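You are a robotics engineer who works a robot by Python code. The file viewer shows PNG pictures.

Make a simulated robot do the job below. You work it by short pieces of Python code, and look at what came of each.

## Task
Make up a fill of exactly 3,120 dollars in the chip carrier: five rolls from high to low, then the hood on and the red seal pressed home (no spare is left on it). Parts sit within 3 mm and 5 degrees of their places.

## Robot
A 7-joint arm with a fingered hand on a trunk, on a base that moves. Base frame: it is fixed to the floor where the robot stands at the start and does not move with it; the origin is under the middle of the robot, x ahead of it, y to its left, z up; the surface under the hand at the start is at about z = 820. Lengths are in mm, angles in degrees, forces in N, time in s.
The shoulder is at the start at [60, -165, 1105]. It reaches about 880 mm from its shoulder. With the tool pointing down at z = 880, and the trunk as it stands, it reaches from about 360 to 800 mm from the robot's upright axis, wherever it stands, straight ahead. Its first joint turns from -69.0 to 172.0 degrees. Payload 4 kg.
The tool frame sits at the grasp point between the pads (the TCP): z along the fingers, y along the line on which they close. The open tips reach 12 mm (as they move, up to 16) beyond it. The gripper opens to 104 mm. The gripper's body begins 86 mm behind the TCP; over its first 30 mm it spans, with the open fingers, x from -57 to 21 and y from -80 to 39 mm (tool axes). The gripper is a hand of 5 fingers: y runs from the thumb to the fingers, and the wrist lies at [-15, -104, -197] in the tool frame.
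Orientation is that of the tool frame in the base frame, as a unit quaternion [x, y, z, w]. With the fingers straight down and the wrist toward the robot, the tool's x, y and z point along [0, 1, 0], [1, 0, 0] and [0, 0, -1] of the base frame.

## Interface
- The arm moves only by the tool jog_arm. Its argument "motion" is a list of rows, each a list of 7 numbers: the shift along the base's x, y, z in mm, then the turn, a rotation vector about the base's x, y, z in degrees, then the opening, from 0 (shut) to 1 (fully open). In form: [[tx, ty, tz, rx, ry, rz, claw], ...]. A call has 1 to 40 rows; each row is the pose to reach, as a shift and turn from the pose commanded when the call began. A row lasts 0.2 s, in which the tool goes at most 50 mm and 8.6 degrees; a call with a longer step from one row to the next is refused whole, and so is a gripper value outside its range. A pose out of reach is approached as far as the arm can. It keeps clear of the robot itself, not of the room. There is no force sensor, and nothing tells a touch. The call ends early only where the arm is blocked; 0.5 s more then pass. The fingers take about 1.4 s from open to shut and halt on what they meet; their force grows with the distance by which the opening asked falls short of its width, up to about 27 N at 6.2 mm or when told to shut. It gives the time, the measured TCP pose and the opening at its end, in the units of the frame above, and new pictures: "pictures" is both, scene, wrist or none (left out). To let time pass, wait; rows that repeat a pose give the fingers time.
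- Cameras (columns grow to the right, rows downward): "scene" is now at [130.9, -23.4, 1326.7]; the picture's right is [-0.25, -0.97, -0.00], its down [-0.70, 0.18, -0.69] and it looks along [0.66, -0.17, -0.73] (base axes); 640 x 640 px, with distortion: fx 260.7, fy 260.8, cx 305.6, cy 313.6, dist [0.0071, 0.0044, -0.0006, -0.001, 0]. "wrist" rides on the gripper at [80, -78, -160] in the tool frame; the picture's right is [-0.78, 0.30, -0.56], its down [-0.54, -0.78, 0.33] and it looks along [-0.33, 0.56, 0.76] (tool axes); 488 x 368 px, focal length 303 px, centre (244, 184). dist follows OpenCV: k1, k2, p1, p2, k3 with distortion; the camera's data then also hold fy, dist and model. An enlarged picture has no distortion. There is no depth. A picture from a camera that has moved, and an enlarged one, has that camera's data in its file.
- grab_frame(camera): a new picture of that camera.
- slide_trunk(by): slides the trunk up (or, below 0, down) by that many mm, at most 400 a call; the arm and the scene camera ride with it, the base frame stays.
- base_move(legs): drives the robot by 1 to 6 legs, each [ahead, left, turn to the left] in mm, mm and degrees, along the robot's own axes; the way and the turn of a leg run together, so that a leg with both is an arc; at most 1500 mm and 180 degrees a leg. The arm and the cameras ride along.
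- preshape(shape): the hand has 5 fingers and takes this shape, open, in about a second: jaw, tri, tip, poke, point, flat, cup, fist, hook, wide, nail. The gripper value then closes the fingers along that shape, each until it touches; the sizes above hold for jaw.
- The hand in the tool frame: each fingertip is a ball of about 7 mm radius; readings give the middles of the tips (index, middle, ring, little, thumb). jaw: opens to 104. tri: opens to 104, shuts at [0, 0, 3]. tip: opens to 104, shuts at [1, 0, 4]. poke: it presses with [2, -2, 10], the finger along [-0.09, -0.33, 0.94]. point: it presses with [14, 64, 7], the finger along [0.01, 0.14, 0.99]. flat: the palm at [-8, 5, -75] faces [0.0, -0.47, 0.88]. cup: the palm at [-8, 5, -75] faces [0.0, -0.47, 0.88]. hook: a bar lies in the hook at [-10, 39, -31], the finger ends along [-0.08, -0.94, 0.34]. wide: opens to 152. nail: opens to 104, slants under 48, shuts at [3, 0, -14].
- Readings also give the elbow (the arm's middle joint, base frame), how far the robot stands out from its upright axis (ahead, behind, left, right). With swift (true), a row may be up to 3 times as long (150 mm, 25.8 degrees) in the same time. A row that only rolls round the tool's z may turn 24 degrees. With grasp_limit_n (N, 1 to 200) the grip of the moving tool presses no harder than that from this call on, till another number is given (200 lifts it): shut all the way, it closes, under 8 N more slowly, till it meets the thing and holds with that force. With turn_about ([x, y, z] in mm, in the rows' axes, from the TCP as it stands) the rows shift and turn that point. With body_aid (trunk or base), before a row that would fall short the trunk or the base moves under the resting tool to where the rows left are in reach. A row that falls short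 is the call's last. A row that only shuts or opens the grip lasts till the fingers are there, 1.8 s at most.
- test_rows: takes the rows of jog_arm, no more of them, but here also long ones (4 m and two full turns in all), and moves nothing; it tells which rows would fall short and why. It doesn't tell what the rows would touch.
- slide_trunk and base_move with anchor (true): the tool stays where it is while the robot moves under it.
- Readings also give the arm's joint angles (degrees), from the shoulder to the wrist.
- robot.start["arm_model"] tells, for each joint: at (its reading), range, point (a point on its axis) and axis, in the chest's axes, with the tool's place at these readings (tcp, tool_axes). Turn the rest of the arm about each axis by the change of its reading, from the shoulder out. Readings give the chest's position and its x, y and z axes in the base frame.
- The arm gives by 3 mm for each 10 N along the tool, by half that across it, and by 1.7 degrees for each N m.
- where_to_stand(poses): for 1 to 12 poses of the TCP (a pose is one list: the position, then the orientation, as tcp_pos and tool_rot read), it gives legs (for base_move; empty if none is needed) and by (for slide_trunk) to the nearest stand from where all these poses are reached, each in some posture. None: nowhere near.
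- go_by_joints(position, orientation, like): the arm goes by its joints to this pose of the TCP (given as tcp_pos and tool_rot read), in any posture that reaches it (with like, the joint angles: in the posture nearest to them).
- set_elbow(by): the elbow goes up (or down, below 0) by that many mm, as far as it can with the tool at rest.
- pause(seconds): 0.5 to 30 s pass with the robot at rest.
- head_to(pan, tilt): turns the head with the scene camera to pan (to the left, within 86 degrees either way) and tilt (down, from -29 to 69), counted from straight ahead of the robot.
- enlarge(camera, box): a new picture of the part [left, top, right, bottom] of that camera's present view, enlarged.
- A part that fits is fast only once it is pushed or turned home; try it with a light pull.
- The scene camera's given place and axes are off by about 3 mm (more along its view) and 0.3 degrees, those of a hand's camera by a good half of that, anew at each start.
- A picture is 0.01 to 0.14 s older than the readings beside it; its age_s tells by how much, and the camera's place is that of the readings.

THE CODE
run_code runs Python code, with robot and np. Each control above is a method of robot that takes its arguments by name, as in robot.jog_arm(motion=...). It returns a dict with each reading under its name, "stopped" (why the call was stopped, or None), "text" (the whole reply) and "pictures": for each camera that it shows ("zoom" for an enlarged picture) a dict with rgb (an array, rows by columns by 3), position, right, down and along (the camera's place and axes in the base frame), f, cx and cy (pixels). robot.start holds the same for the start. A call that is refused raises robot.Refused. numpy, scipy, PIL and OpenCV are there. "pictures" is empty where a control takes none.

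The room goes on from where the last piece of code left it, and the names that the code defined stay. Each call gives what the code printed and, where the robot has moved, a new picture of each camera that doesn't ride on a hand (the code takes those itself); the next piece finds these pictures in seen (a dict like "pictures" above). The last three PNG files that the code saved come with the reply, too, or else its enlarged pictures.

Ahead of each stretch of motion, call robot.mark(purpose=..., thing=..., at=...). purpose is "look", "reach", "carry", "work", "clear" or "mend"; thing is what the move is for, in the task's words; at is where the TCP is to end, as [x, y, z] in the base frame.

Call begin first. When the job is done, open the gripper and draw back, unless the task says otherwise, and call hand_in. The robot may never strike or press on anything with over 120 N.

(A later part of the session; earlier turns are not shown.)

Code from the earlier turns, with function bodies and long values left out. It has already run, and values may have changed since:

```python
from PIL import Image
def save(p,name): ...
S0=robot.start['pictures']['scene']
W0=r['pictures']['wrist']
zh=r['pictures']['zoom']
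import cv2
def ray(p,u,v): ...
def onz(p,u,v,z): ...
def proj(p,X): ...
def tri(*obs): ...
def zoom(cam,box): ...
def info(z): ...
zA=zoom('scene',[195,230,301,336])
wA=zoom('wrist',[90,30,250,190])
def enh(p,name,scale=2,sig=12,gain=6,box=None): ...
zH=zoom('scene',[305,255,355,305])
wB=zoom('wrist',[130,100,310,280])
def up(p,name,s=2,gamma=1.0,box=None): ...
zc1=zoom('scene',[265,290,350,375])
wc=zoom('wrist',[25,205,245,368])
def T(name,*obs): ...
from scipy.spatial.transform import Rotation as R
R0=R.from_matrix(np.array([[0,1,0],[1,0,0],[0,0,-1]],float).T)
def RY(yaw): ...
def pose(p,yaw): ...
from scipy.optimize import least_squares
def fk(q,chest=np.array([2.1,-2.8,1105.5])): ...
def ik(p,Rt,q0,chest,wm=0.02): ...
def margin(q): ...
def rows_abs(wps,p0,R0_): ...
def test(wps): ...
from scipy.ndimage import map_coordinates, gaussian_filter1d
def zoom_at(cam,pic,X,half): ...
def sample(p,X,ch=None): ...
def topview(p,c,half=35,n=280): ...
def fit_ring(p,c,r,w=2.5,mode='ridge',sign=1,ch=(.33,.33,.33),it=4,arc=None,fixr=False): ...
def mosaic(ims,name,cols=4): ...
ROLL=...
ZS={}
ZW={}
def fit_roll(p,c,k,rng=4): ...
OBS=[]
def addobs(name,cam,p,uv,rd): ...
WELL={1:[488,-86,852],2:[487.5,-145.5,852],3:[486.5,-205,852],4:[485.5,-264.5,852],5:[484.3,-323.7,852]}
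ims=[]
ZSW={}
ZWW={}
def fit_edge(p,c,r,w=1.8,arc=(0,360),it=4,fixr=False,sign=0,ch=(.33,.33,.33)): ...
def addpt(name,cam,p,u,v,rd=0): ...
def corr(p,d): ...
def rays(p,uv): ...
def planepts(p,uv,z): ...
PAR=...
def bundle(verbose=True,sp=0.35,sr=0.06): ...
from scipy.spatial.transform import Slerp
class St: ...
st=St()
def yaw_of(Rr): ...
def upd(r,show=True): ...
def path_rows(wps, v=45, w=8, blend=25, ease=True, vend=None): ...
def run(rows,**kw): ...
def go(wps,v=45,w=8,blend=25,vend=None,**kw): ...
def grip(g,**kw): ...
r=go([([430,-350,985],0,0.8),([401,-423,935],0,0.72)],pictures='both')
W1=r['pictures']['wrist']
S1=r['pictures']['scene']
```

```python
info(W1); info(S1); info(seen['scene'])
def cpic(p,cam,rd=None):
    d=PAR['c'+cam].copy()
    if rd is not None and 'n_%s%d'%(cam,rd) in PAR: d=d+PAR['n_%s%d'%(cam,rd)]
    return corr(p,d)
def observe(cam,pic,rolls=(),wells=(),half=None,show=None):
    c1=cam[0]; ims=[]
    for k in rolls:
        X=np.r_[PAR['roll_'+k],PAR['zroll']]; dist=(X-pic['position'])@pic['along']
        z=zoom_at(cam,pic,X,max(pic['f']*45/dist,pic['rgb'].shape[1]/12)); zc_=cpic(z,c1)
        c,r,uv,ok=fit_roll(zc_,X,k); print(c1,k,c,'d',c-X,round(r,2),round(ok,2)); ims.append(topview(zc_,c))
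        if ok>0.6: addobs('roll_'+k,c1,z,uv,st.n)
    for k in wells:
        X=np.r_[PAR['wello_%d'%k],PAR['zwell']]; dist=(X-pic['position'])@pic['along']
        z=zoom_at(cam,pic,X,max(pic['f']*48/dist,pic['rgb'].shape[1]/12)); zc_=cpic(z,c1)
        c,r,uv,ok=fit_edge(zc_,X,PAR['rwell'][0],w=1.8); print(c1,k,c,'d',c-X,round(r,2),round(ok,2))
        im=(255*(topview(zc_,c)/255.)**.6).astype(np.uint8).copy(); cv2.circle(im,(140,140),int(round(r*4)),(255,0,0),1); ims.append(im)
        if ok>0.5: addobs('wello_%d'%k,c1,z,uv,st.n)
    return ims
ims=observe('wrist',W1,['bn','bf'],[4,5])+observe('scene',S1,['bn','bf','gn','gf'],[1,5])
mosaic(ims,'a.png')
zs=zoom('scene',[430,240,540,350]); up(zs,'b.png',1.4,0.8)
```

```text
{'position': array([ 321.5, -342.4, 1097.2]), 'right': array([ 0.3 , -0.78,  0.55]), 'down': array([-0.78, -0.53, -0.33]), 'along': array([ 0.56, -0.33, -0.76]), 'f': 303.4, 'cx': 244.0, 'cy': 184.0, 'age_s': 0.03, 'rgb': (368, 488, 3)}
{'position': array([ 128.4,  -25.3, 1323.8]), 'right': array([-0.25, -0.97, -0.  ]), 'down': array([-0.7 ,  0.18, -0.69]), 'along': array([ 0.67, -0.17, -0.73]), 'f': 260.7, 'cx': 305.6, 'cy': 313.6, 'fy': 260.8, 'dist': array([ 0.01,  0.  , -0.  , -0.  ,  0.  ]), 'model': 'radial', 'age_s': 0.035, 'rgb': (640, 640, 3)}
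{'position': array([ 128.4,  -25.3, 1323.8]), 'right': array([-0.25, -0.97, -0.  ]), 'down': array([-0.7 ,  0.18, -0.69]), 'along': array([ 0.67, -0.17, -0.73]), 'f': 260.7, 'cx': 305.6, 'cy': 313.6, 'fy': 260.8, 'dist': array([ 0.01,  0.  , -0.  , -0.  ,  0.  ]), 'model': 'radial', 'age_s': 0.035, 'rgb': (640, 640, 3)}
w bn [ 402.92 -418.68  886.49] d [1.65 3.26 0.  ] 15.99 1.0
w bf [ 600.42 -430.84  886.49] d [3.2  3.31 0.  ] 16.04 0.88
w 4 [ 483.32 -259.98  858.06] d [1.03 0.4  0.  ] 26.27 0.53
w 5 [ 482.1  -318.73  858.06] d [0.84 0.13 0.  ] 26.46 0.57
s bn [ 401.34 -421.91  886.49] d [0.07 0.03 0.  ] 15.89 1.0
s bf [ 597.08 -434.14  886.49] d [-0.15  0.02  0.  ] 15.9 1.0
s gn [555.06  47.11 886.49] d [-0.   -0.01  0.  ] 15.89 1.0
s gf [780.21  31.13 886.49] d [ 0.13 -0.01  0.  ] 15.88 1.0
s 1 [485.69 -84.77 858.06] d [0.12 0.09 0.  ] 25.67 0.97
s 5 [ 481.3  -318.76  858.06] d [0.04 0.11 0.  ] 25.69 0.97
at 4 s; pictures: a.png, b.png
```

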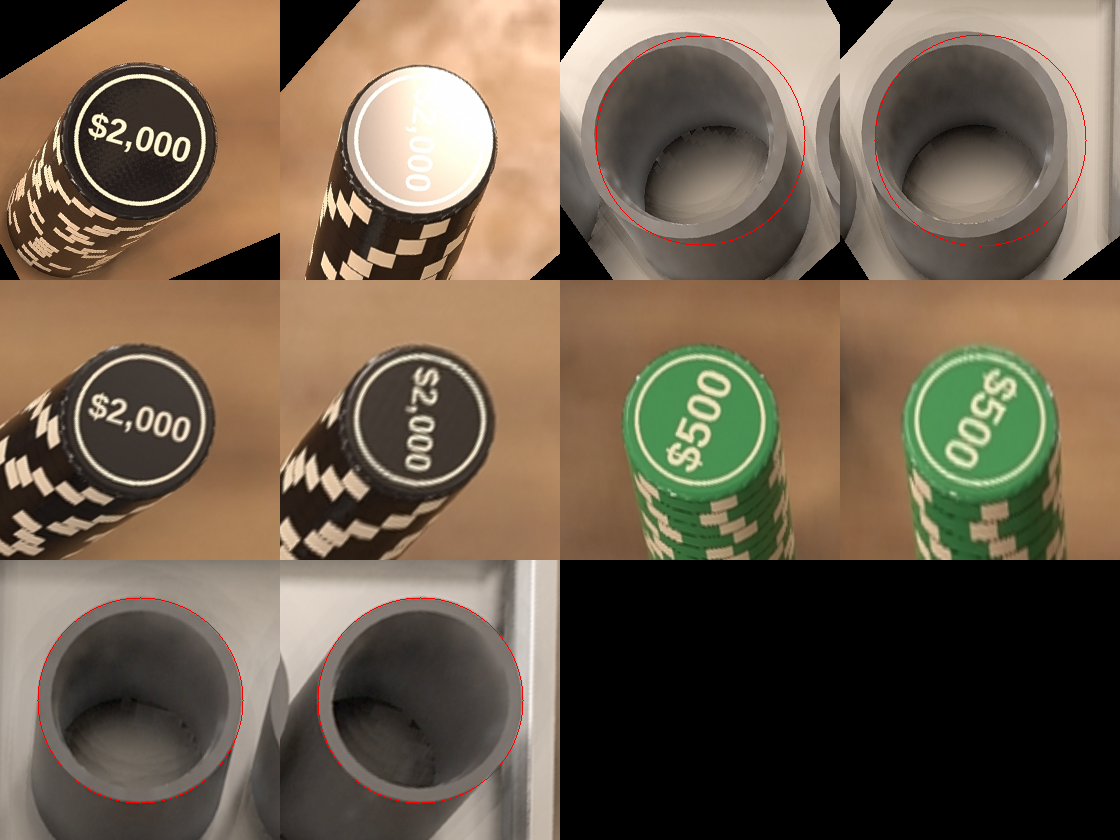

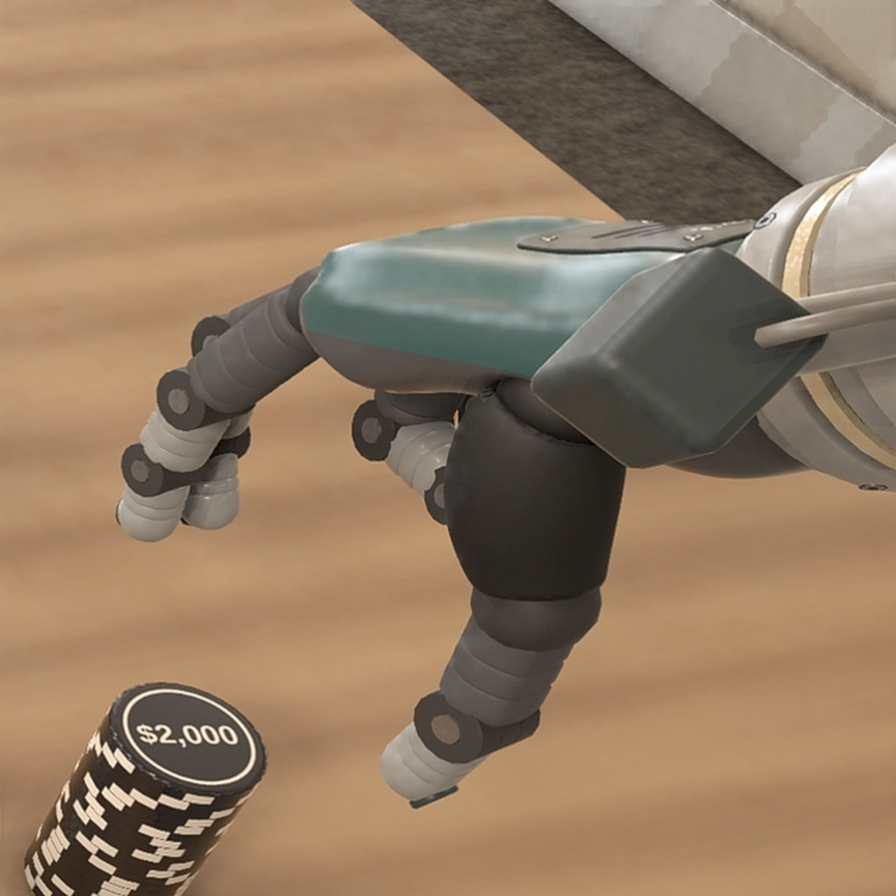

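```python
OBS[:]=[o for o in OBS if not(o['cam']=='w' and o['rd']==st.n and o['name'].startswith('wello'))]
def fit_well(p,c,rng=6):
    th=np.radians(np.arange(0,360,8.)); g=np.arange(-rng,rng+.01,0.4); r0=PAR['rwell'][0]
    C=np.stack(np.meshgrid(g,g,indexing='ij'),-1).reshape(-1,2)+np.array(c[:2])
    def ring(r): 
        X=np.stack([C[:,0,None]+r*np.cos(th),C[:,1,None]+r*np.sin(th),np.full((len(C),len(th)),c[2])],-1); return np.log(sample(p,X,(.33,.33,.33))+10)
    sc=np.minimum(np.abs(ring(r0+.5)-ring(r0-.5)),0.3).mean(1)+np.minimum(np.abs(ring(r0-2.9)-ring(r0-3.9)),0.3).mean(1)
    return fit_edge(p,np.r_[C[sc.argmax()],c[2]],r0,w=1.1)
def observe(cam,pic,rolls=(),wells=()):
    c1=cam[0]; ims=[]
    for k in rolls:
        X=np.r_[PAR['roll_'+k],PAR['zroll']]; dist=(X-pic['position'])@pic['along']
        z=zoom_at(cam,pic,X,max(pic['f']*45/dist,pic['rgb'].shape[1]/12)); zc_=cpic(z,c1)
        c,r,uv,ok=fit_roll(zc_,X,k); print(c1,k,c,'d',c-X,round(r,2),round(ok,2)); ims.append(topview(zc_,c))
        if ok>0.7: addobs('roll_'+k,c1,z,uv,st.n)
    for k in wells:
        X=np.r_[PAR['wello_%d'%k],PAR['zwell']]; dist=(X-pic['position'])@pic['along']
        z=zoom_at(cam,pic,X,max(pic['f']*48/dist,pic['rgb'].shape[1]/12)); zc_=cpic(z,c1)
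        c,r,uv,ok=fit_well(zc_,X); print(c1,k,c,'d',c-X,round(r,2),round(ok,2))
        im=(255*(topview(zc_,c)/255.)**.6).astype(np.uint8).copy(); cv2.circle(im,(140,140),int(round(r*4)),(255,0,0),1); ims.append(im)
        if ok>0.7: addobs('wello_%d'%k,c1,z,uv,st.n)
    return ims
ims=observe('wrist',W1,[],[4,5]); mosaic(ims,'a.png',2)
bundle(2)
```

```text
w 4 [ 484.52 -255.96  858.06] d [2.22 4.42 0.  ] 25.87 0.97
w 5 [ 483.46 -314.85  858.06] d [2.2  4.02 0.  ] 25.85 0.97
roll_bn s 0 0.03; roll_bf s 0 0.05; roll_gn s 0 0.04; roll_gf s 0 0.03; roll_rn s 0 0.02; roll_rf s 0 0.03; roll_wn s 0 0.02; roll_wf s 0 0.04; roll_gn w 0 0.03; roll_gf w 0 0.03; roll_rn w 0 0.04; roll_rf w 0 0.04; wello_1 s 0 0.06; wello_2 s 0 0.07; wello_3 s 0 0.06; wello_4 s 0 0.04; wello_5 s 0 0.1; wello_1 w 0 0.07; wello_2 w 0 0.08; wello_3 w 0 0.05; pt_cfl s 0 0.04; pt_cfl w 0 0.04; pt_cnl s 0 0.04; pt_cnl w 0 0.04; pt_post s 0 0.21; pt_post w 0 0.21; pt_hole s 0 0.02; pt_hole w 0 0.02; pt_hbnl s 0 0.11; pt_hbnl w 0 0.11; pt_seal s 0 0.2; pt_seal w 0 0.2; roll_bn w 2 0.04; roll_bf w 2 0.09; roll_bn s 2 0.04; roll_bf s 2 0.08; roll_gn s 2 0.05; roll_gf s 2 0.05; wello_1 s 2 0.07; wello_5 s 2 0.1; wello_4 w 2 0.04; wello_5 w 2 0.04; cost 12.870349269774863
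cs [-0.03 -3.15  1.46 -0.16 -0.2   0.  ] +- [1.61 1.64 2.07 0.07 0.08 0.08]
cw [-0.64  0.67 -0.35 -0.16 -0.05  0.01] +- [1.55 1.55 2.01 0.08 0.09 0.08]
zroll [890.67] +- [1.99]
rring [15.7] +- [0.04]
zwell [862.49] +- [1.98]
rwell [25.38] +- [0.05]
roll_bn [ 400.46 -417.26] +- [1.8 1.7]
n_s0 [-0.02 -0.04  0.03 -0.01 -0.01  0.  ] +- [0.29 0.28 0.26 0.04 0.04 0.04]
roll_bf [ 593.94 -429.24] +- [1.9  1.79]
roll_gn [552.69  46.35] +- [1.87 1.71]
roll_gf [775.03  30.49] +- [2.11 1.82]
roll_rn [694.98  11.04] +- [1.99 1.76]
roll_rf [ 788.3  -103.01] +- [2.09 1.8 ]
roll_wn [451.36  44.98] +- [1.82 1.68]
roll_wf [880.46 100.5 ] +- [2.3  1.93]
n_w0 [-0.06  0.02 -0.01 -0.   -0.02  0.  ] +- [0.32 0.34 0.32 0.05 0.05 0.05]
wello_1 [484.   -84.08] +- [1.82 1.64]
wello_2 [ 482.9  -141.89] +- [1.81 1.64]
wello_3 [ 481.77 -199.74] +- [1.8  1.64]
wello_4 [ 480.66 -257.61] +- [1.81 1.66]
wello_5 [ 479.6  -315.41] +- [1.81 1.67]
pt_cfl [552.53 -39.69 844.27] +- [1.99 1.7  2.33]
pt_cnl [441.44 -37.55 844.37] +- [1.87 1.67 2.23]
pt_post [ 523.58 -200.39  924.46] +- [1.91 1.74 2.19]
pt_hole [ 648.68 -214.62  894.51] +- [2.18 1.84 2.35]
pt_hbnl [620.23 -64.53 826.64] +- [2.14 1.74 2.44]
pt_seal [869.09 -64.2  845.47] +- [3.78 1.92 3.06]
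n_w2 [ 0.03  0.01  0.   -0.02  0.01 -0.  ] +- [0.32 0.34 0.32 0.06 0.05 0.05]
n_s2 [ 0.02 -0.   -0.02 -0.   -0.   -0.  ] +- [0.29 0.28 0.26 0.04 0.04 0.04]
at 4 s; pictures: a.png
```

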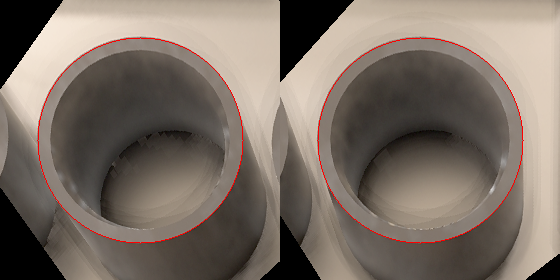

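```python
def off(): return st.mp-st.p
tgt=np.r_[PAR['roll_bn'],876.]
r=go([(np.r_[tgt[:2],915]-off(),0,0.66),(tgt-off(),0,0.62)],v=28,blend=10,pictures='both')
W2=r['pictures']['wrist']; S2=r['pictures']['scene']
def tips_base(): return st.mp+st.mR.apply(np.array(st.r['fingertips']))
def draw_tips(p,idx=(0,1,4),s=2,name='a.png',gamma=1):
    im=np.array(Image.fromarray((255*(p['rgb']/255.)**gamma).astype(np.uint8)).resize((int(p['rgb'].shape[1]*s),int(p['rgb'].shape[0]*s)),Image.LANCZOS))
    for X in tips_base()[list(idx)]:
        uv=proj(p,X)[0]*s; rad=7*p['f']/((X-p['position'])@p['along'])*s
        cv2.circle(im,(int(uv[0]),int(uv[1])),int(rad),(255,0,0),1)
    Image.fromarray(im).save(name)
ims=observe('wrist',W2,['bn'],[5]); mosaic(ims,'c.png',2)
z=zoom_at('wrist',W2,st.mp,110); draw_tips(cpic(z,'w'))
z=zoom_at('scene',S2,st.mp,45); draw_tips(cpic(z,'s'),name='b.png',s=1.4)
```

```text
t 5.3 stopped None tcp [ 402.4 -415.8  875.4] cmd [ 404.86 -418.66  875.8 ] ypr [-0.16  0.08  0.24] width 65.5
  tips [[9.0, 38.8, 4.0], [-9.7, 40.6, 3.7], [-24.9, -7.7, -55.4], [-36.7, -7.9, -62.4], [0.1, -40.3, 3.0]] q [64.9, 106.7, -75.4, 122.1, 76.6, -43.3, 23.6] chest [0.5, -4.4, 1103.1]
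w bn [ 399.15 -416.08  890.67] d [-1.31  1.18  0.  ] 15.56 1.0
w 5 [ 478.31 -315.26  862.49] d [-1.29  0.15  0.  ] 25.23 0.98
at 5 s; pictures: scene, c.png, a.png, b.png
```

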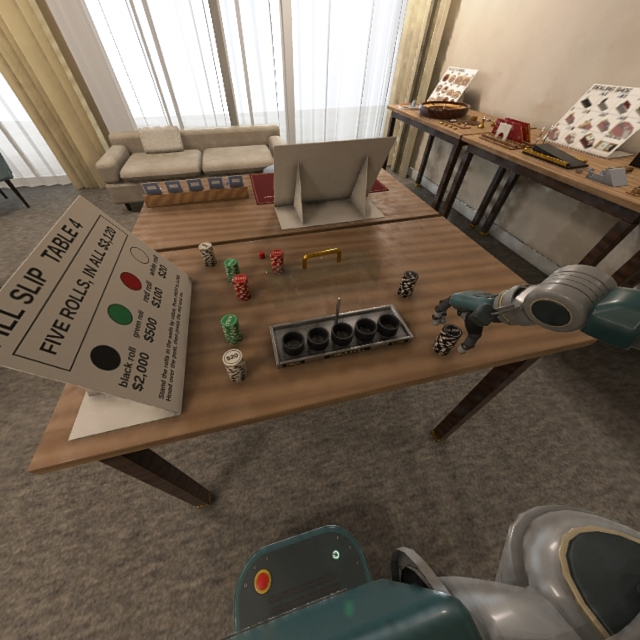

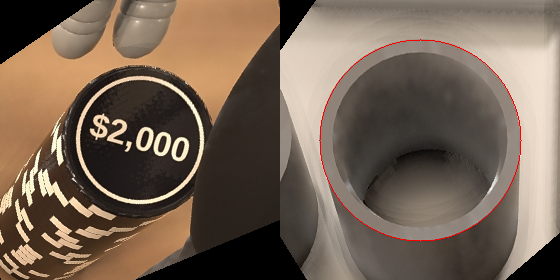

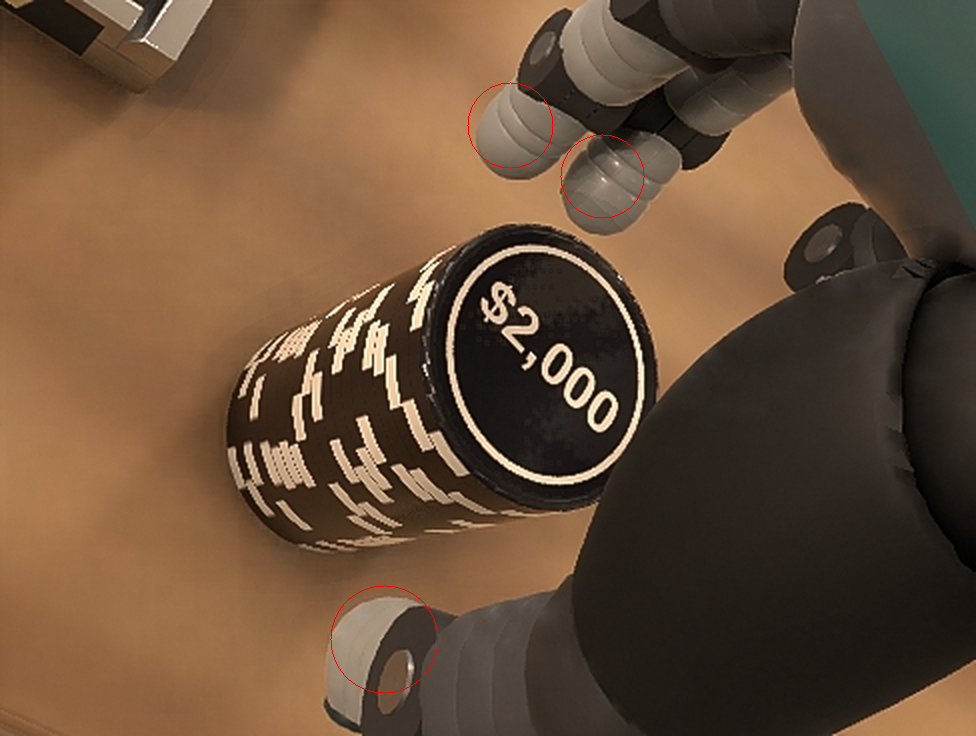

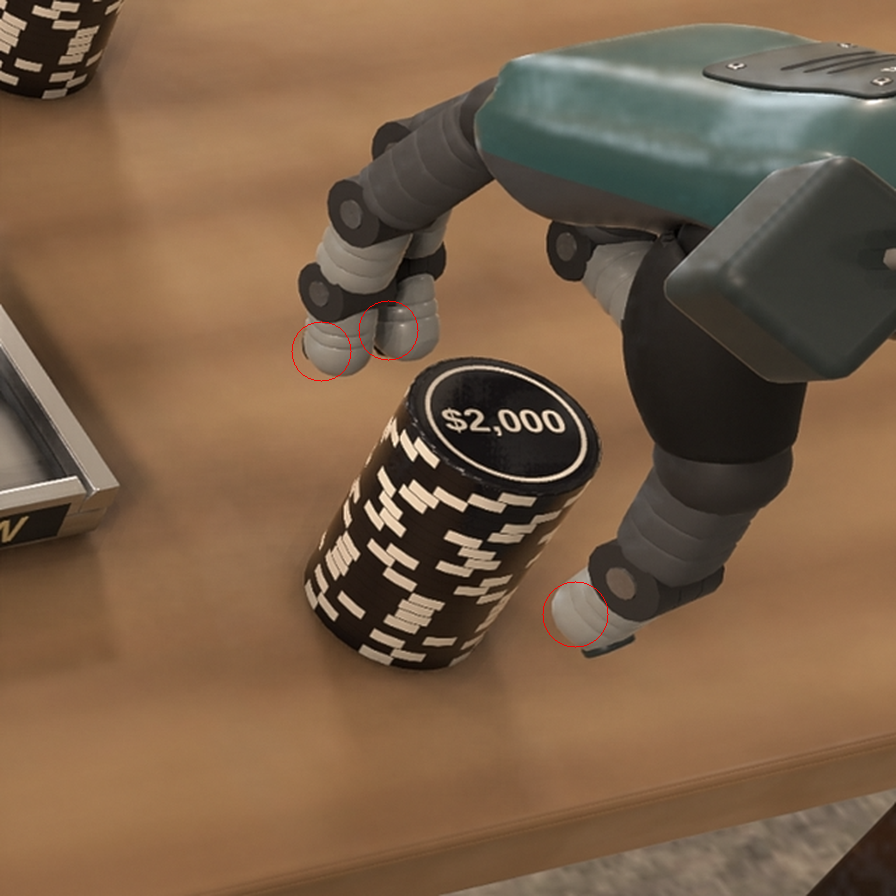

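```python
p=st.p+[-2.3,-0.3,0]
r=run([(p,st.R,0.52),(p,st.R,0.0)],grasp_limit_n=15,pictures='both')
W3=r['pictures']['wrist']; S3=r['pictures']['scene']
def held(pic,cam,k,zguess,c0=None):
    # centre of the top ring of a held roll, with the depth from the ring's size
    X=np.r_[st.mp[:2] if c0 is None else c0,zguess]; dist=(X-pic['position'])@pic['along']
    z=zoom_at(cam,pic,X,max(pic['f']*45/dist,pic['rgb'].shape[1]/12)); zc_=cpic(z,cam[0])
    c,r,uv,ok=fit_roll(zc_,X,k,rng=5)
    c2=zc_['position']+(c-zc_['position'])*PAR['rring'][0]/r
    print(cam,'ring at plane',c,round(r,2),round(ok,2),'by size',c2,'tool',st.mR.inv().apply(c-st.mp),st.mR.inv().apply(c2-st.mp))
    return c,c2,z,uv
a=held(W3,'wrist','b',PAR['zroll'][0]); b=held(S3,'scene','b',PAR['zroll'][0])
z=zoom_at('wrist',W3,st.mp,110); draw_tips(cpic(z,'w'))
z=zoom_at('scene',S3,st.mp,45); draw_tips(cpic(z,'s'),name='b.png',s=1.4)
```

```text
t 7.6 stopped None tcp [ 399.4 -418.   876. ] cmd [ 402.56 -418.96  875.8 ] ypr [-0.16  0.16  0.16] width 30.2
  tips [[8.7, 20.4, 4.0], [-9.5, 22.4, 4.2], [-24.1, -6.8, -60.5], [-36.1, -8.0, -67.3], [-0.2, -25.7, 2.8]] q [64.8, 107.1, -75.5, 122.3, 76.7, -43.0, 23.5] chest [0.4, -4.4, 1103.1]
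wrist ring at plane [ 393.82 -417.13  890.67] 15.57 1.0 by size [ 394.46 -417.81  889.42] tool [  0.89  -5.62 -14.66] [  0.21  -4.98 -13.41]
scene ring at plane [ 396.89 -417.15  890.67] 15.71 1.0 by size [ 396.77 -416.97  890.87] tool [  0.88  -2.55 -14.66] [  1.06  -2.68 -14.86]
at 8 s; pictures: scene, a.png, b.png
```

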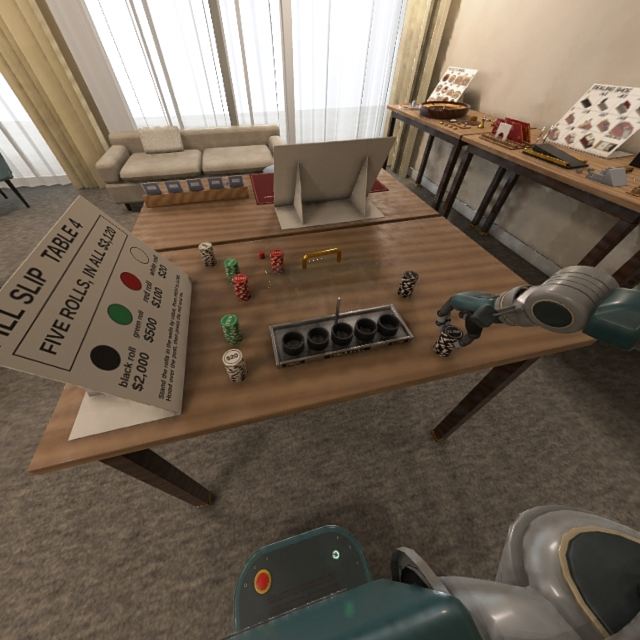

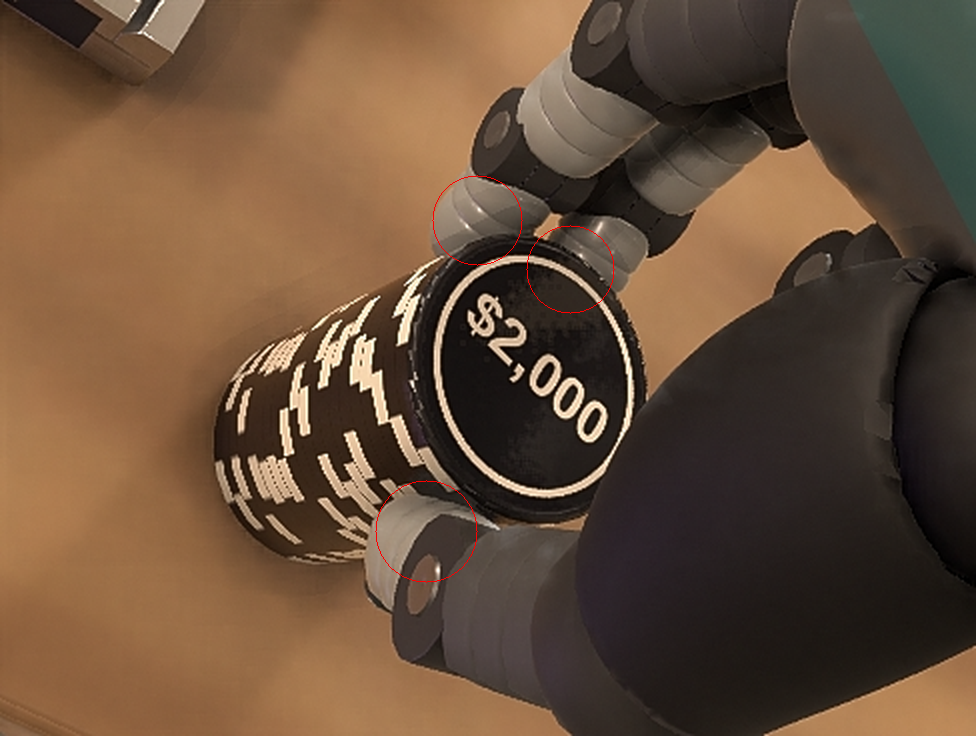

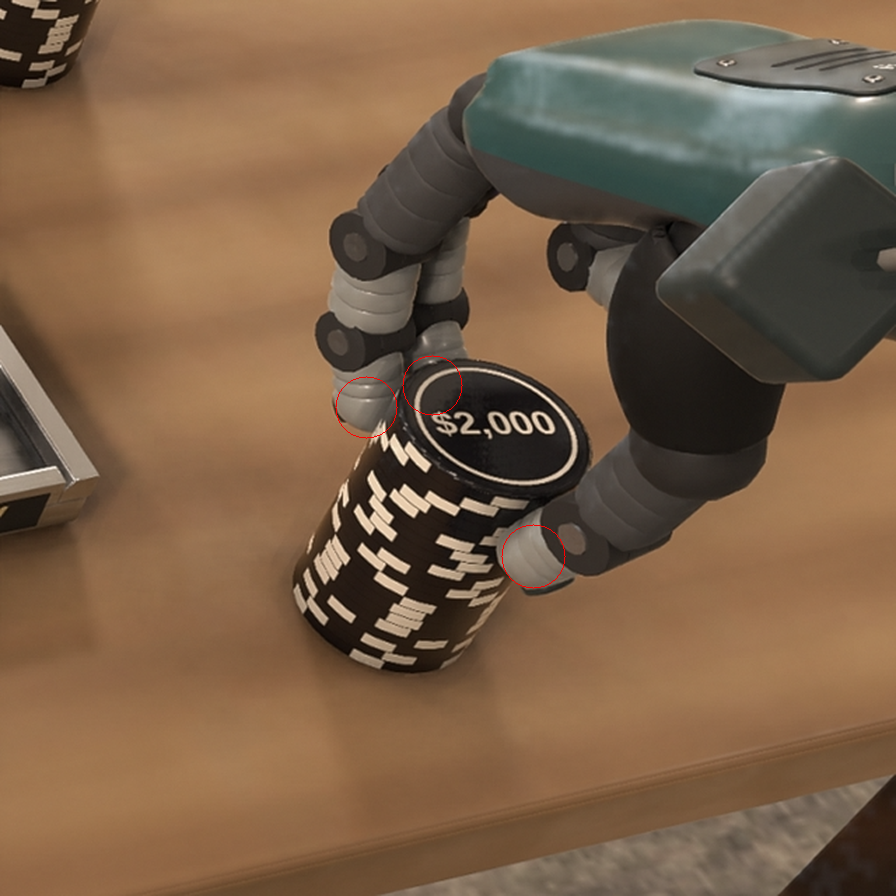

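```python
def fit_bottom(p,c,r=19.5,w=3.0,span=75,fixr=True):
    o=p['position']; a=np.degrees(np.arctan2(o[1]-c[1],o[0]-c[0]))
    return fit_edge(p,c,r,w=w,arc=(a-span,a+span),fixr=fixr,it=5,ch=(1,0,0))
def cyl_overlay(p,top,bot,r=19.5,s=2,im=None,col=(0,255,255)):
    if im is None: im=np.array(Image.fromarray(p['rgb']).resize((int(p['rgb'].shape[1]*s),int(p['rgb'].shape[0]*s)),Image.LANCZOS))
    th=np.radians(np.arange(0,360,5.))
    for c in (top,bot):
        for uv in proj(p,np.array(c)+r*np.stack([np.cos(th),np.sin(th),0*th],1))*s:
            cv2.circle(im,(int(uv[0]),int(uv[1])),1,col,-1)
    return im
# free-standing rolls: height and radius
for k in ['gn','wn','bn','bf']:
    p=cpic(ZS[k],'s',0); top=np.r_[PAR['roll_'+k],PAR['zroll']]
    c,r,uv,ok=fit_bottom(p,top-[0,0,66],fixr=True); print(k,c-top,r,ok)
p=cpic(ZS['gn'],'s',0); top=np.r_[PAR['roll_gn'],PAR['zroll']]
Image.fromarray(cyl_overlay(p,top,top-[0,0,66],s=1.5)).save('c.png')
zw=cpic(zoom_at('wrist',W3,st.mp-[0,0,15],90),'w'); Image.fromarray(cyl_overlay(zw,a[0],a[0]-[0,0,66])).save('a.png')
zs=cpic(zoom_at('scene',S3,st.mp-[0,0,15],28),'s'); Image.fromarray(cyl_overlay(zs,b[0],b[0]-[0,0,66],s=1.4)).save('b.png')
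ims=observe('wrist',W3,[],[5])
```

```text
gn [  0.73   0.13 -66.  ] 19.5 0.9473684210526315
wn [  0.6    0.22 -66.  ] 19.5 0.9473684210526315
bn [  0.5   -0.68 -66.  ] 19.5 0.9736842105263158
bf [  0.98  -0.77 -66.  ] 19.5 0.9736842105263158
w 5 [ 476.38 -316.21  862.49] d [-3.22 -0.8   0.  ] 25.25 0.98
at 8 s; pictures: c.png, a.png, b.png
```

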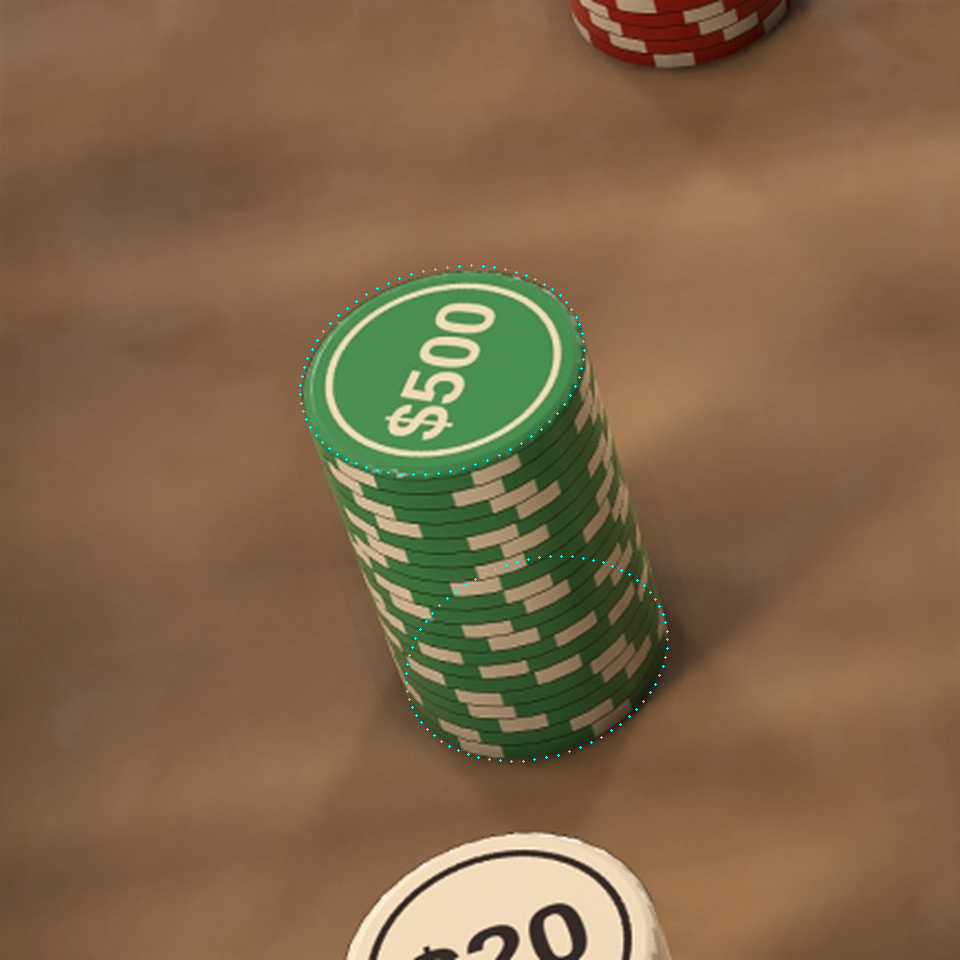

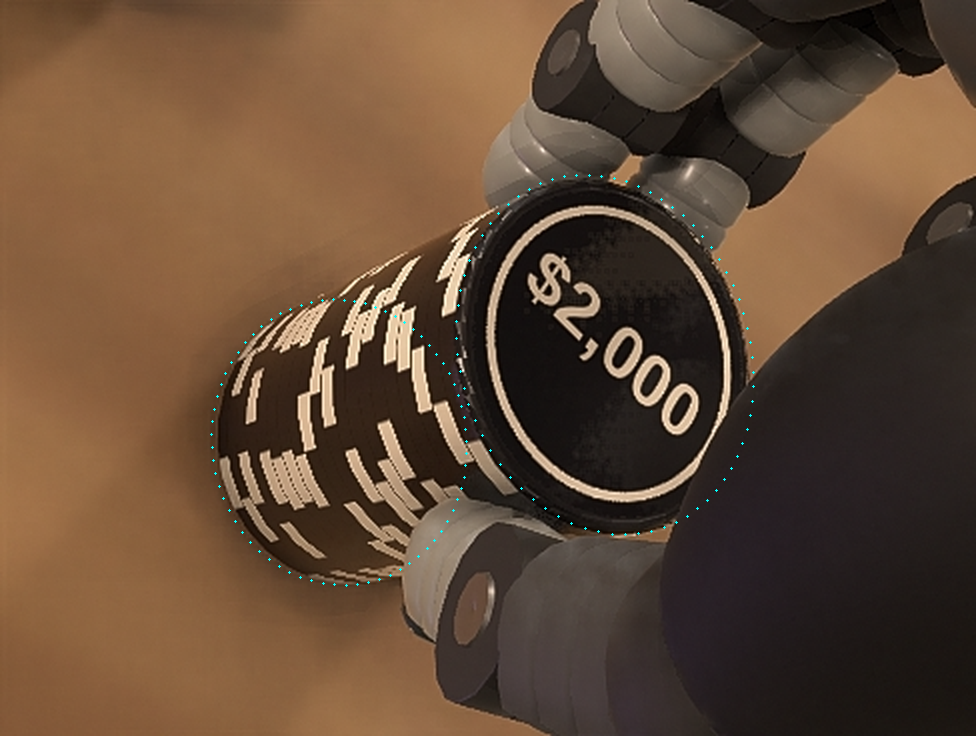

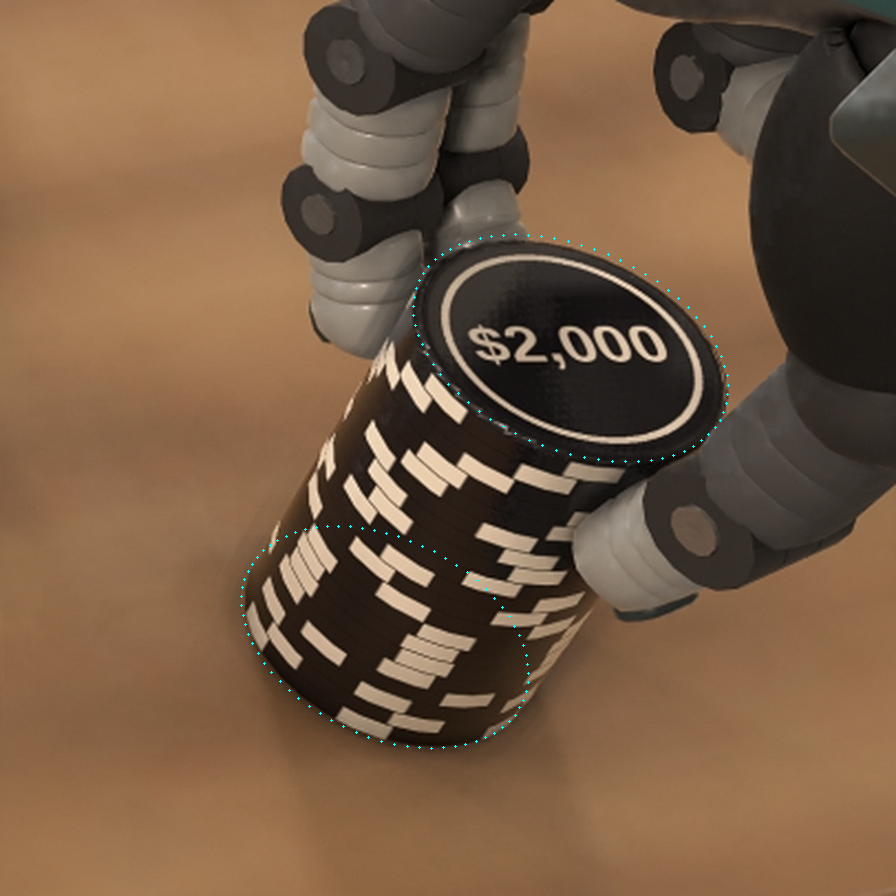

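```python
import inspect
LOG={0:(np.array(robot.start['tcp_pos']),np.array(robot.start['tcp_pos'])),2:(np.array([396.6,-421.6,935.2]),np.array([401,-423,935.])),3:(np.array([402.4,-415.8,875.4]),np.array([404.86,-418.66,875.8])),4:(st.mp.copy(),st.p.copy())}
_upd=upd
def upd(r,show=True):
    _upd(r,show); LOG[st.n]=(st.mp.copy(),st.p.copy())
from scipy.sparse import lil_matrix
def bundle(verbose=True,spw=1.2,srw=0.08,sps=0.25,srs=0.03):
    for o in OBS:
        n=o['name']
        if n not in PAR:
            if n.startswith('pt_'): 
                oo=[(x['p'],*x['uv'][0]) for x in OBS if x['name']==n]; PAR[n]=tri(*oo)[0]
            else: PAR[n]=planepts(o['p'],o['uv'],zr(PAR,n)[0]).mean(0)[:2]
        kk='n_%s%d'%(o['cam'],o['rd'])
        if kk not in PAR: PAR[kk]=np.zeros(6)
    keys=list(PAR); sizes=[len(PAR[k]) for k in keys]; idx=np.cumsum([0]+sizes)
    def one(o,D):
        p=corr(o['p'],D['c'+o['cam']]+D['n_%s%d'%(o['cam'],o['rd'])]); n=o['name']
        if n.startswith('pt_'):
            d=rays(p,o['uv'])[0]; d/=np.linalg.norm(d); e=D[n]-p['position']; e=e-d*(e@d); return e/0.4
        z,r=zr(D,n)
        Pp=planepts(p,o['uv'][::3],z); e=np.hypot(Pp[:,0]-D[n][0],Pp[:,1]-D[n][1])-r
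        return e/0.12/np.sqrt(len(e)/3)
    blocks=[(['cs'],lambda D:D['cs']/[3,3,4,.3,.3,.3]),(['cw'],lambda D:D['cw']/[1.7,1.7,2.3,.17,.17,.17]),(['zroll'],lambda D:(D['zroll']-886)/4)]
    for k in keys:
        if k.startswith('n_'): blocks.append(([k],lambda D,k=k:D[k]/(([spw]*3+[srw]*3) if k[2]=='w' else ([sps]*3+[srs]*3))))
    for o in OBS:
        dep=['c'+o['cam'],'n_%s%d'%(o['cam'],o['rd']),o['name']]+([] if o['name'].startswith('pt_') else list(zkeys(o['name'])))
        blocks.append((dep,lambda D,o=o:one(o,D)))
    x=np.concatenate([PAR[k] for k in keys]).astype(float)
    for it in range(4):
        D={k:x[idx[i]:idx[i+1]] for i,k in enumerate(keys)}
        H=np.zeros((len(x),len(x))); gvec=np.zeros(len(x)); cost=0; worst=[]
        for bi,(dep,fn) in enumerate(blocks):
            e=fn(D); cols=np.concatenate([np.arange(idx[keys.index(k)],idx[keys.index(k)+1]) for k in dep]); J=np.zeros((len(e),len(cols)))
            for j,c in enumerate(cols):
                x[c]+=1e-4; J[:,j]=(fn(D)-e)/1e-4; x[c]-=1e-4
            w=1/np.sqrt(1+(e@e)/16); H[np.ix_(cols,cols)]+=w*J.T@J; gvec[cols]+=w*J.T@e; cost+=e@e; worst.append((round(float(e@e),1),dep[:3]))
        C=np.linalg.inv(H+1e-9*np.eye(len(x))); x=x-C@gvec
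    sd=np.sqrt(np.diag(C))
    for i,k in enumerate(keys): PAR[k]=x[idx[i]:idx[i+1]].copy()
    if verbose:
        print('cost',round(cost,1),sorted(worst)[::-1][:4])
        for i,k in enumerate(keys):
            if not k.startswith('n_') and (verbose>1 or k in('cs','cw','zroll','zwell','rring','rwell') or k.startswith('wello') or k=='pt_post'): print(k,PAR[k],'+-',sd[idx[i]:idx[i+1]])
        for k in keys:
            if k.startswith('n_w'):
                n=int(k[3:]); 
                if n in LOG and (verbose>1 or n>=st.n-3): print(k,'true-meas',wnoise(n),'true-cmd',LOG[n][0]+wnoise(n)-LOG[n][1])
def zkeys(n): return ('zroll','rring') if n.startswith('roll') else ('zin','rring') if n.startswith('in_') else ('zwell','rwell')
def zr(D,n): a,b=zkeys(n); return D[a][0],D[b][0]
def wnoise(n):
    o=[o for o in OBS if o['cam']=='w' and o['rd']==n][0]['p']
    M=np.stack([o['right'],o['down'],o['along']],1); d=PAR['n_w%d'%n]
    return M@(d[:3]+np.cross(np.radians(d[3:]),[-50,85,170.]))
bundle(2)
```

```text
cost 33.5 [(2.2, ['cs', 'n_s2', 'wello_5']), (2.0, ['cs', 'n_s0', 'wello_5']), (1.9, ['n_w3']), (1.7, ['cw', 'n_w2', 'roll_bf'])]
cs [-0.27 -1.96  1.2  -0.16 -0.18  0.03] +- [1.75 1.58 2.25 0.06 0.1  0.1 ]
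cw [-0.67  0.69  0.41 -0.19 -0.05 -0.02] +- [1.51 1.53 1.93 0.1  0.09 0.11]
zroll [888.67] +- [1.92]
rring [15.75] +- [0.06]
zwell [860.42] +- [1.96]
rwell [25.46] +- [0.1]
roll_bn [ 400.07 -418.08] +- [1.88 1.86]
roll_bf [ 594.12 -430.19] +- [2.17 2.  ]
roll_gn [553.01  46.87] +- [2.09 1.98]
roll_gf [776.01  30.85] +- [2.62 2.18]
roll_rn [695.7   11.37] +- [2.39 2.05]
roll_rf [ 789.23 -103.07] +- [2.61 2.05]
roll_wn [451.37  45.54] +- [1.95 1.92]
roll_wf [881.78 101.01] +- [2.99 2.43]
wello_1 [484.04 -83.93] +- [1.93 1.76]
wello_2 [ 482.9  -141.91] +- [1.92 1.73]
wello_3 [ 481.73 -199.94] +- [1.91 1.72]
wello_4 [ 480.59 -257.97] +- [1.92 1.73]
wello_5 [ 479.51 -315.96] +- [1.93 1.77]
pt_cfl [552.8  -39.44 842.13] +- [2.18 1.88 2.33]
pt_cnl [441.37 -37.24 842.25] +- [1.96 1.81 2.23]
pt_post [ 523.71 -200.63  922.53] +- [2.05 1.82 2.11]
pt_hole [ 649.17 -214.95  892.51] +- [2.46 1.97 2.3 ]
pt_hbnl [620.68 -64.38 824.45] +- [2.39 1.92 2.46]
pt_seal [870.18 -64.17 843.4 ] +- [4.21 2.22 3.07]
n_w0 true-meas [-0.47  0.71 -0.35] true-cmd [-0.47  0.71 -0.35]
n_w2 true-meas [-0.98 -0.28 -0.6 ] true-cmd [-5.38  1.12 -0.4 ]
n_w3 true-meas [-0.43 -0.8   0.44] true-cmd [-2.89  2.06  0.04]
n_w4 true-meas [1.43 0.37 0.14] true-cmd [-1.73  1.33  0.34]
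at 8 s; pictures: none, as the robot has not moved
```

```python
w1=PAR['wello_1']; tg=np.r_[w1+[3.0,0],922]
robot.mark(purpose='carry',thing='black roll',at=[float(tg[0]),float(tg[1]),884])
r=go([([st.p[0]+3,st.p[1]+5,945],0,0),([tg[0]-8,tg[1]-20,945],0,0),(tg,0,0)],blend=30,pictures='both')
W4=r['pictures']['wrist']; S4=r['pictures']['scene']
a=held(W4,'wrist','b',st.mp[2]+13); 
zw=cpic(zoom_at('wrist',W4,st.mp-[0,0,35],110),'w'); im=cyl_overlay(zw,a[1],a[1]-[0,0,66]); im=cyl_overlay(zw,np.r_[w1,PAR['zwell']],np.r_[w1,PAR['zwell']],PAR['rwell'][0],im=im,col=(255,0,0)); Image.fromarray(im).save('a.png')
zs=cpic(zoom_at('scene',S4,st.mp-[0,0,35],40),'s'); im=cyl_overlay(zs,a[1],a[1]-[0,0,66],s=1.4);im=cyl_overlay(zs,np.r_[w1,PAR['zwell']],np.r_[w1,PAR['zwell']],PAR['rwell'][0],s=1.4,im=im,col=(255,0,0)); Image.fromarray(im).save('b.png')
```

```text
t 10.6 stopped None tcp [485.5 -82.4 919.5] cmd [487.04 -83.93 922.  ] ypr [-0.08 -0.16 -0.16] width 30.1
  tips [[8.7, 20.4, 4.0], [-9.5, 22.4, 4.2], [-25.1, -4.2, -66.0], [-36.6, -6.0, -70.5], [1.3, -25.6, 3.4]] q [75.7, 46.3, -71.5, 127.8, 50.3, -93.9, 74.2] chest [3.2, -2.8, 1106.4]
wrist ring at plane [483.33 -82.52 932.5 ] 15.94 1.0 by size [482.4  -81.52 934.33] tool [ -0.16  -2.13 -13.01] [  0.84  -3.06 -14.84]
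at 11 s; pictures: scene, a.png, b.png
```

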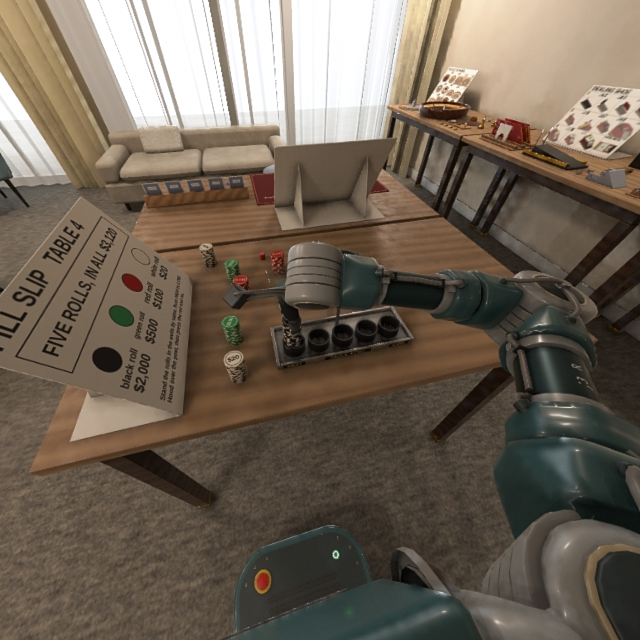

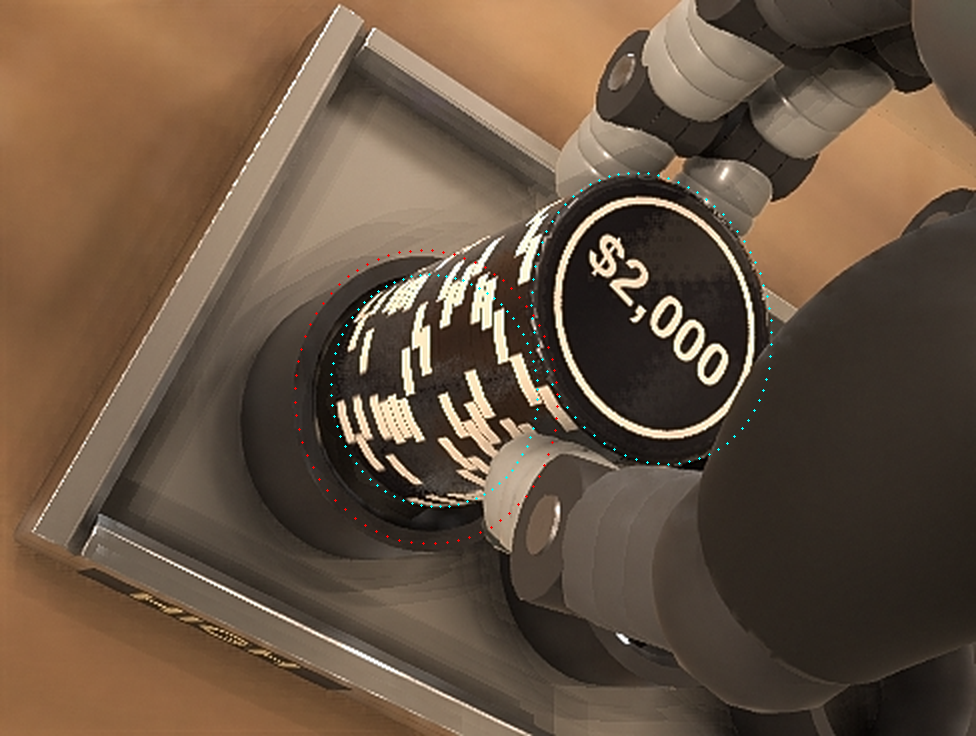

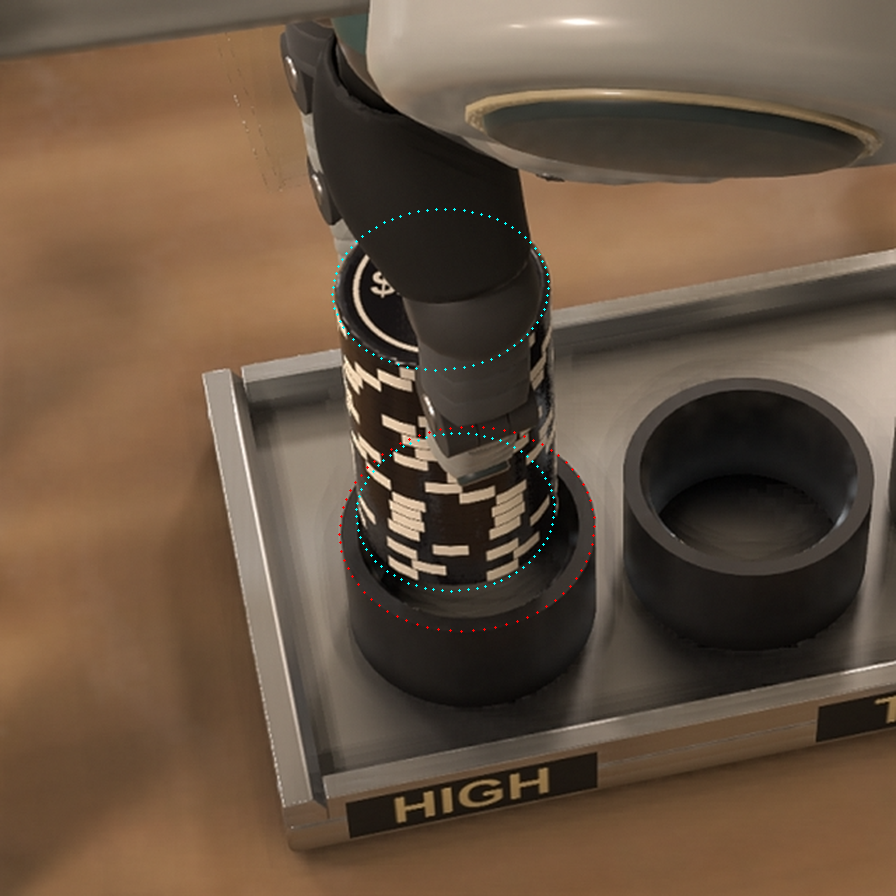

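```python
def well_rel(pic,cam,k,span=95):
    X=np.r_[PAR['wello_%d'%k],PAR['zwell']]; dist=(X-pic['position'])@pic['along']
    z=zoom_at(cam,pic,X,max(pic['f']*48/dist,pic['rgb'].shape[1]/12)); zc_=cpic(z,cam[0])
    o=zc_['position']; a=np.degrees(np.arctan2(o[1]-X[1],o[0]-X[0]))
    th=np.radians(np.arange(a-span,a+span,5.)); g=np.arange(-5,5.01,0.4); r0=PAR['rwell'][0]
    C=np.stack(np.meshgrid(g,g,indexing='ij'),-1).reshape(-1,2)+X[:2]
    def ring(r): 
        Y=np.stack([C[:,0,None]+r*np.cos(th),C[:,1,None]+r*np.sin(th),np.full((len(C),len(th)),X[2])],-1); return np.log(sample(zc_,Y,(.33,.33,.33))+10)
    sc=np.minimum(np.abs(ring(r0+.5)-ring(r0-.5)),0.2).mean(1)+np.minimum(np.abs(ring(r0-2.9)-ring(r0-3.9)),0.2).mean(1)
    c,r,uv,ok=fit_edge(zc_,np.r_[C[sc.argmax()],X[2]],r0,w=1.1,arc=(a-span,a+span),fixr=True)
    im=(255*(topview(zc_,c)/255.)**.6).astype(np.uint8).copy(); cv2.circle(im,(140,140),int(round(r*4)),(255,0,0),1)
    print(cam,'well',k,c,'d',c-X,round(ok,2)); return c,im,(z,uv,ok)
c,im,ob=well_rel(W4,'wrist',1); c2,im2,_=well_rel(S4,'scene',1)
cb,r_,uv,ok=fit_bottom(zs,a[1]-[0,0,66],r=19.2,w=2.5,span=80); print('scene bottom',cb,ok)
cb,r_,uv,ok=fit_bottom(zw,a[1]-[0,0,66],r=19.2,w=2.5,span=80); print('wrist bottom',cb,ok)
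mosaic([im,im2],'a.png',2)
```

```text
wrist well 1 [482.78 -83.93 860.42] d [-1.25 -0.    0.  ] 0.94
scene well 1 [484.14 -83.87 860.42] d [0.11 0.05 0.  ] 0.92
scene bottom [483.38 -82.15 868.33] 0.825
wrist bottom [482.71 -81.6  868.33] 0.675
at 11 s; pictures: a.png
```

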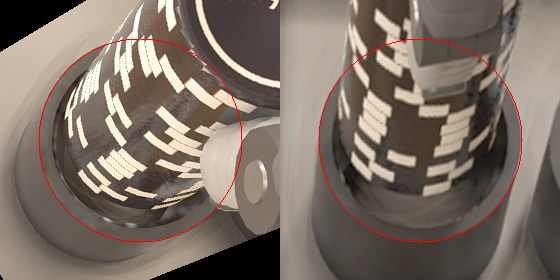

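```python
p=cpic(ZSW[2],'s',0); c=PAR['wello_2']
th=np.radians(np.arange(120,220,4.)); 
for nm,rad,t in (('outer',PAR['rwell'][0],th),('inner20',20.0,np.radians(np.arange(-50,40,4.))),('inner20.5',20.5,np.radians(np.arange(-50,40,4.)))):
    zz=np.arange(822,845,0.25)
    X=np.stack(np.broadcast_arrays(c[0]+rad*np.cos(t)[None],c[1]+rad*np.sin(t)[None],zz[:,None]),-1)
    I=sample(p,X,(.33,.33,.33)).mean(1); print(nm,[(float(z),round(float(i))) for z,i in zip(zz[::4],I[::4])])
p=cpic(ZSW[1],'s',0); c=PAR['wello_1']
im=cyl_overlay(p,np.r_[c,PAR['zwell']],np.r_[c,832.5],PAR['rwell'][0],s=1.5); im=cyl_overlay(p,np.r_[c,832.5],np.r_[c,832.5],20.2,s=1.5,im=im,col=(255,0,0))
Image.fromarray((255*(im/255.)**.6).astype(np.uint8)).save('a.png')
```

```text
outer [(822.0, 42), (823.0, 43), (824.0, 42), (825.0, 42), (826.0, 41), (827.0, 41), (828.0, 40), (829.0, 38), (830.0, 36), (831.0, 33), (832.0, 31), (833.0, 29), (834.0, 26), (835.0, 18), (836.0, 20), (837.0, 23), (838.0, 26), (839.0, 27), (840.0, 29), (841.0, 30), (842.0, 30), (843.0, 31), (844.0, 30)]
inner20 [(822.0, 40), (823.0, 39), (824.0, 34), (825.0, 33), (826.0, 31), (827.0, 27), (828.0, 26), (829.0, 25), (830.0, 22), (831.0, 20), (832.0, 17), (833.0, 15), (834.0, 14), (835.0, 17), (836.0, 23), (837.0, 27), (838.0, 31), (839.0, 33), (840.0, 33), (841.0, 33), (842.0, 32), (843.0, 31), (844.0, 30)]
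inner20.5 [(822.0, 39), (823.0, 38), (824.0, 33), (825.0, 31), (826.0, 31), (827.0, 26), (828.0, 25), (829.0, 23), (830.0, 21), (831.0, 18), (832.0, 16), (833.0, 15), (834.0, 13), (835.0, 22), (836.0, 26), (837.0, 30), (838.0, 33), (839.0, 33), (840.0, 33), (841.0, 32), (842.0, 31), (843.0, 30), (844.0, 29)]
at 11 s; pictures: a.png
```

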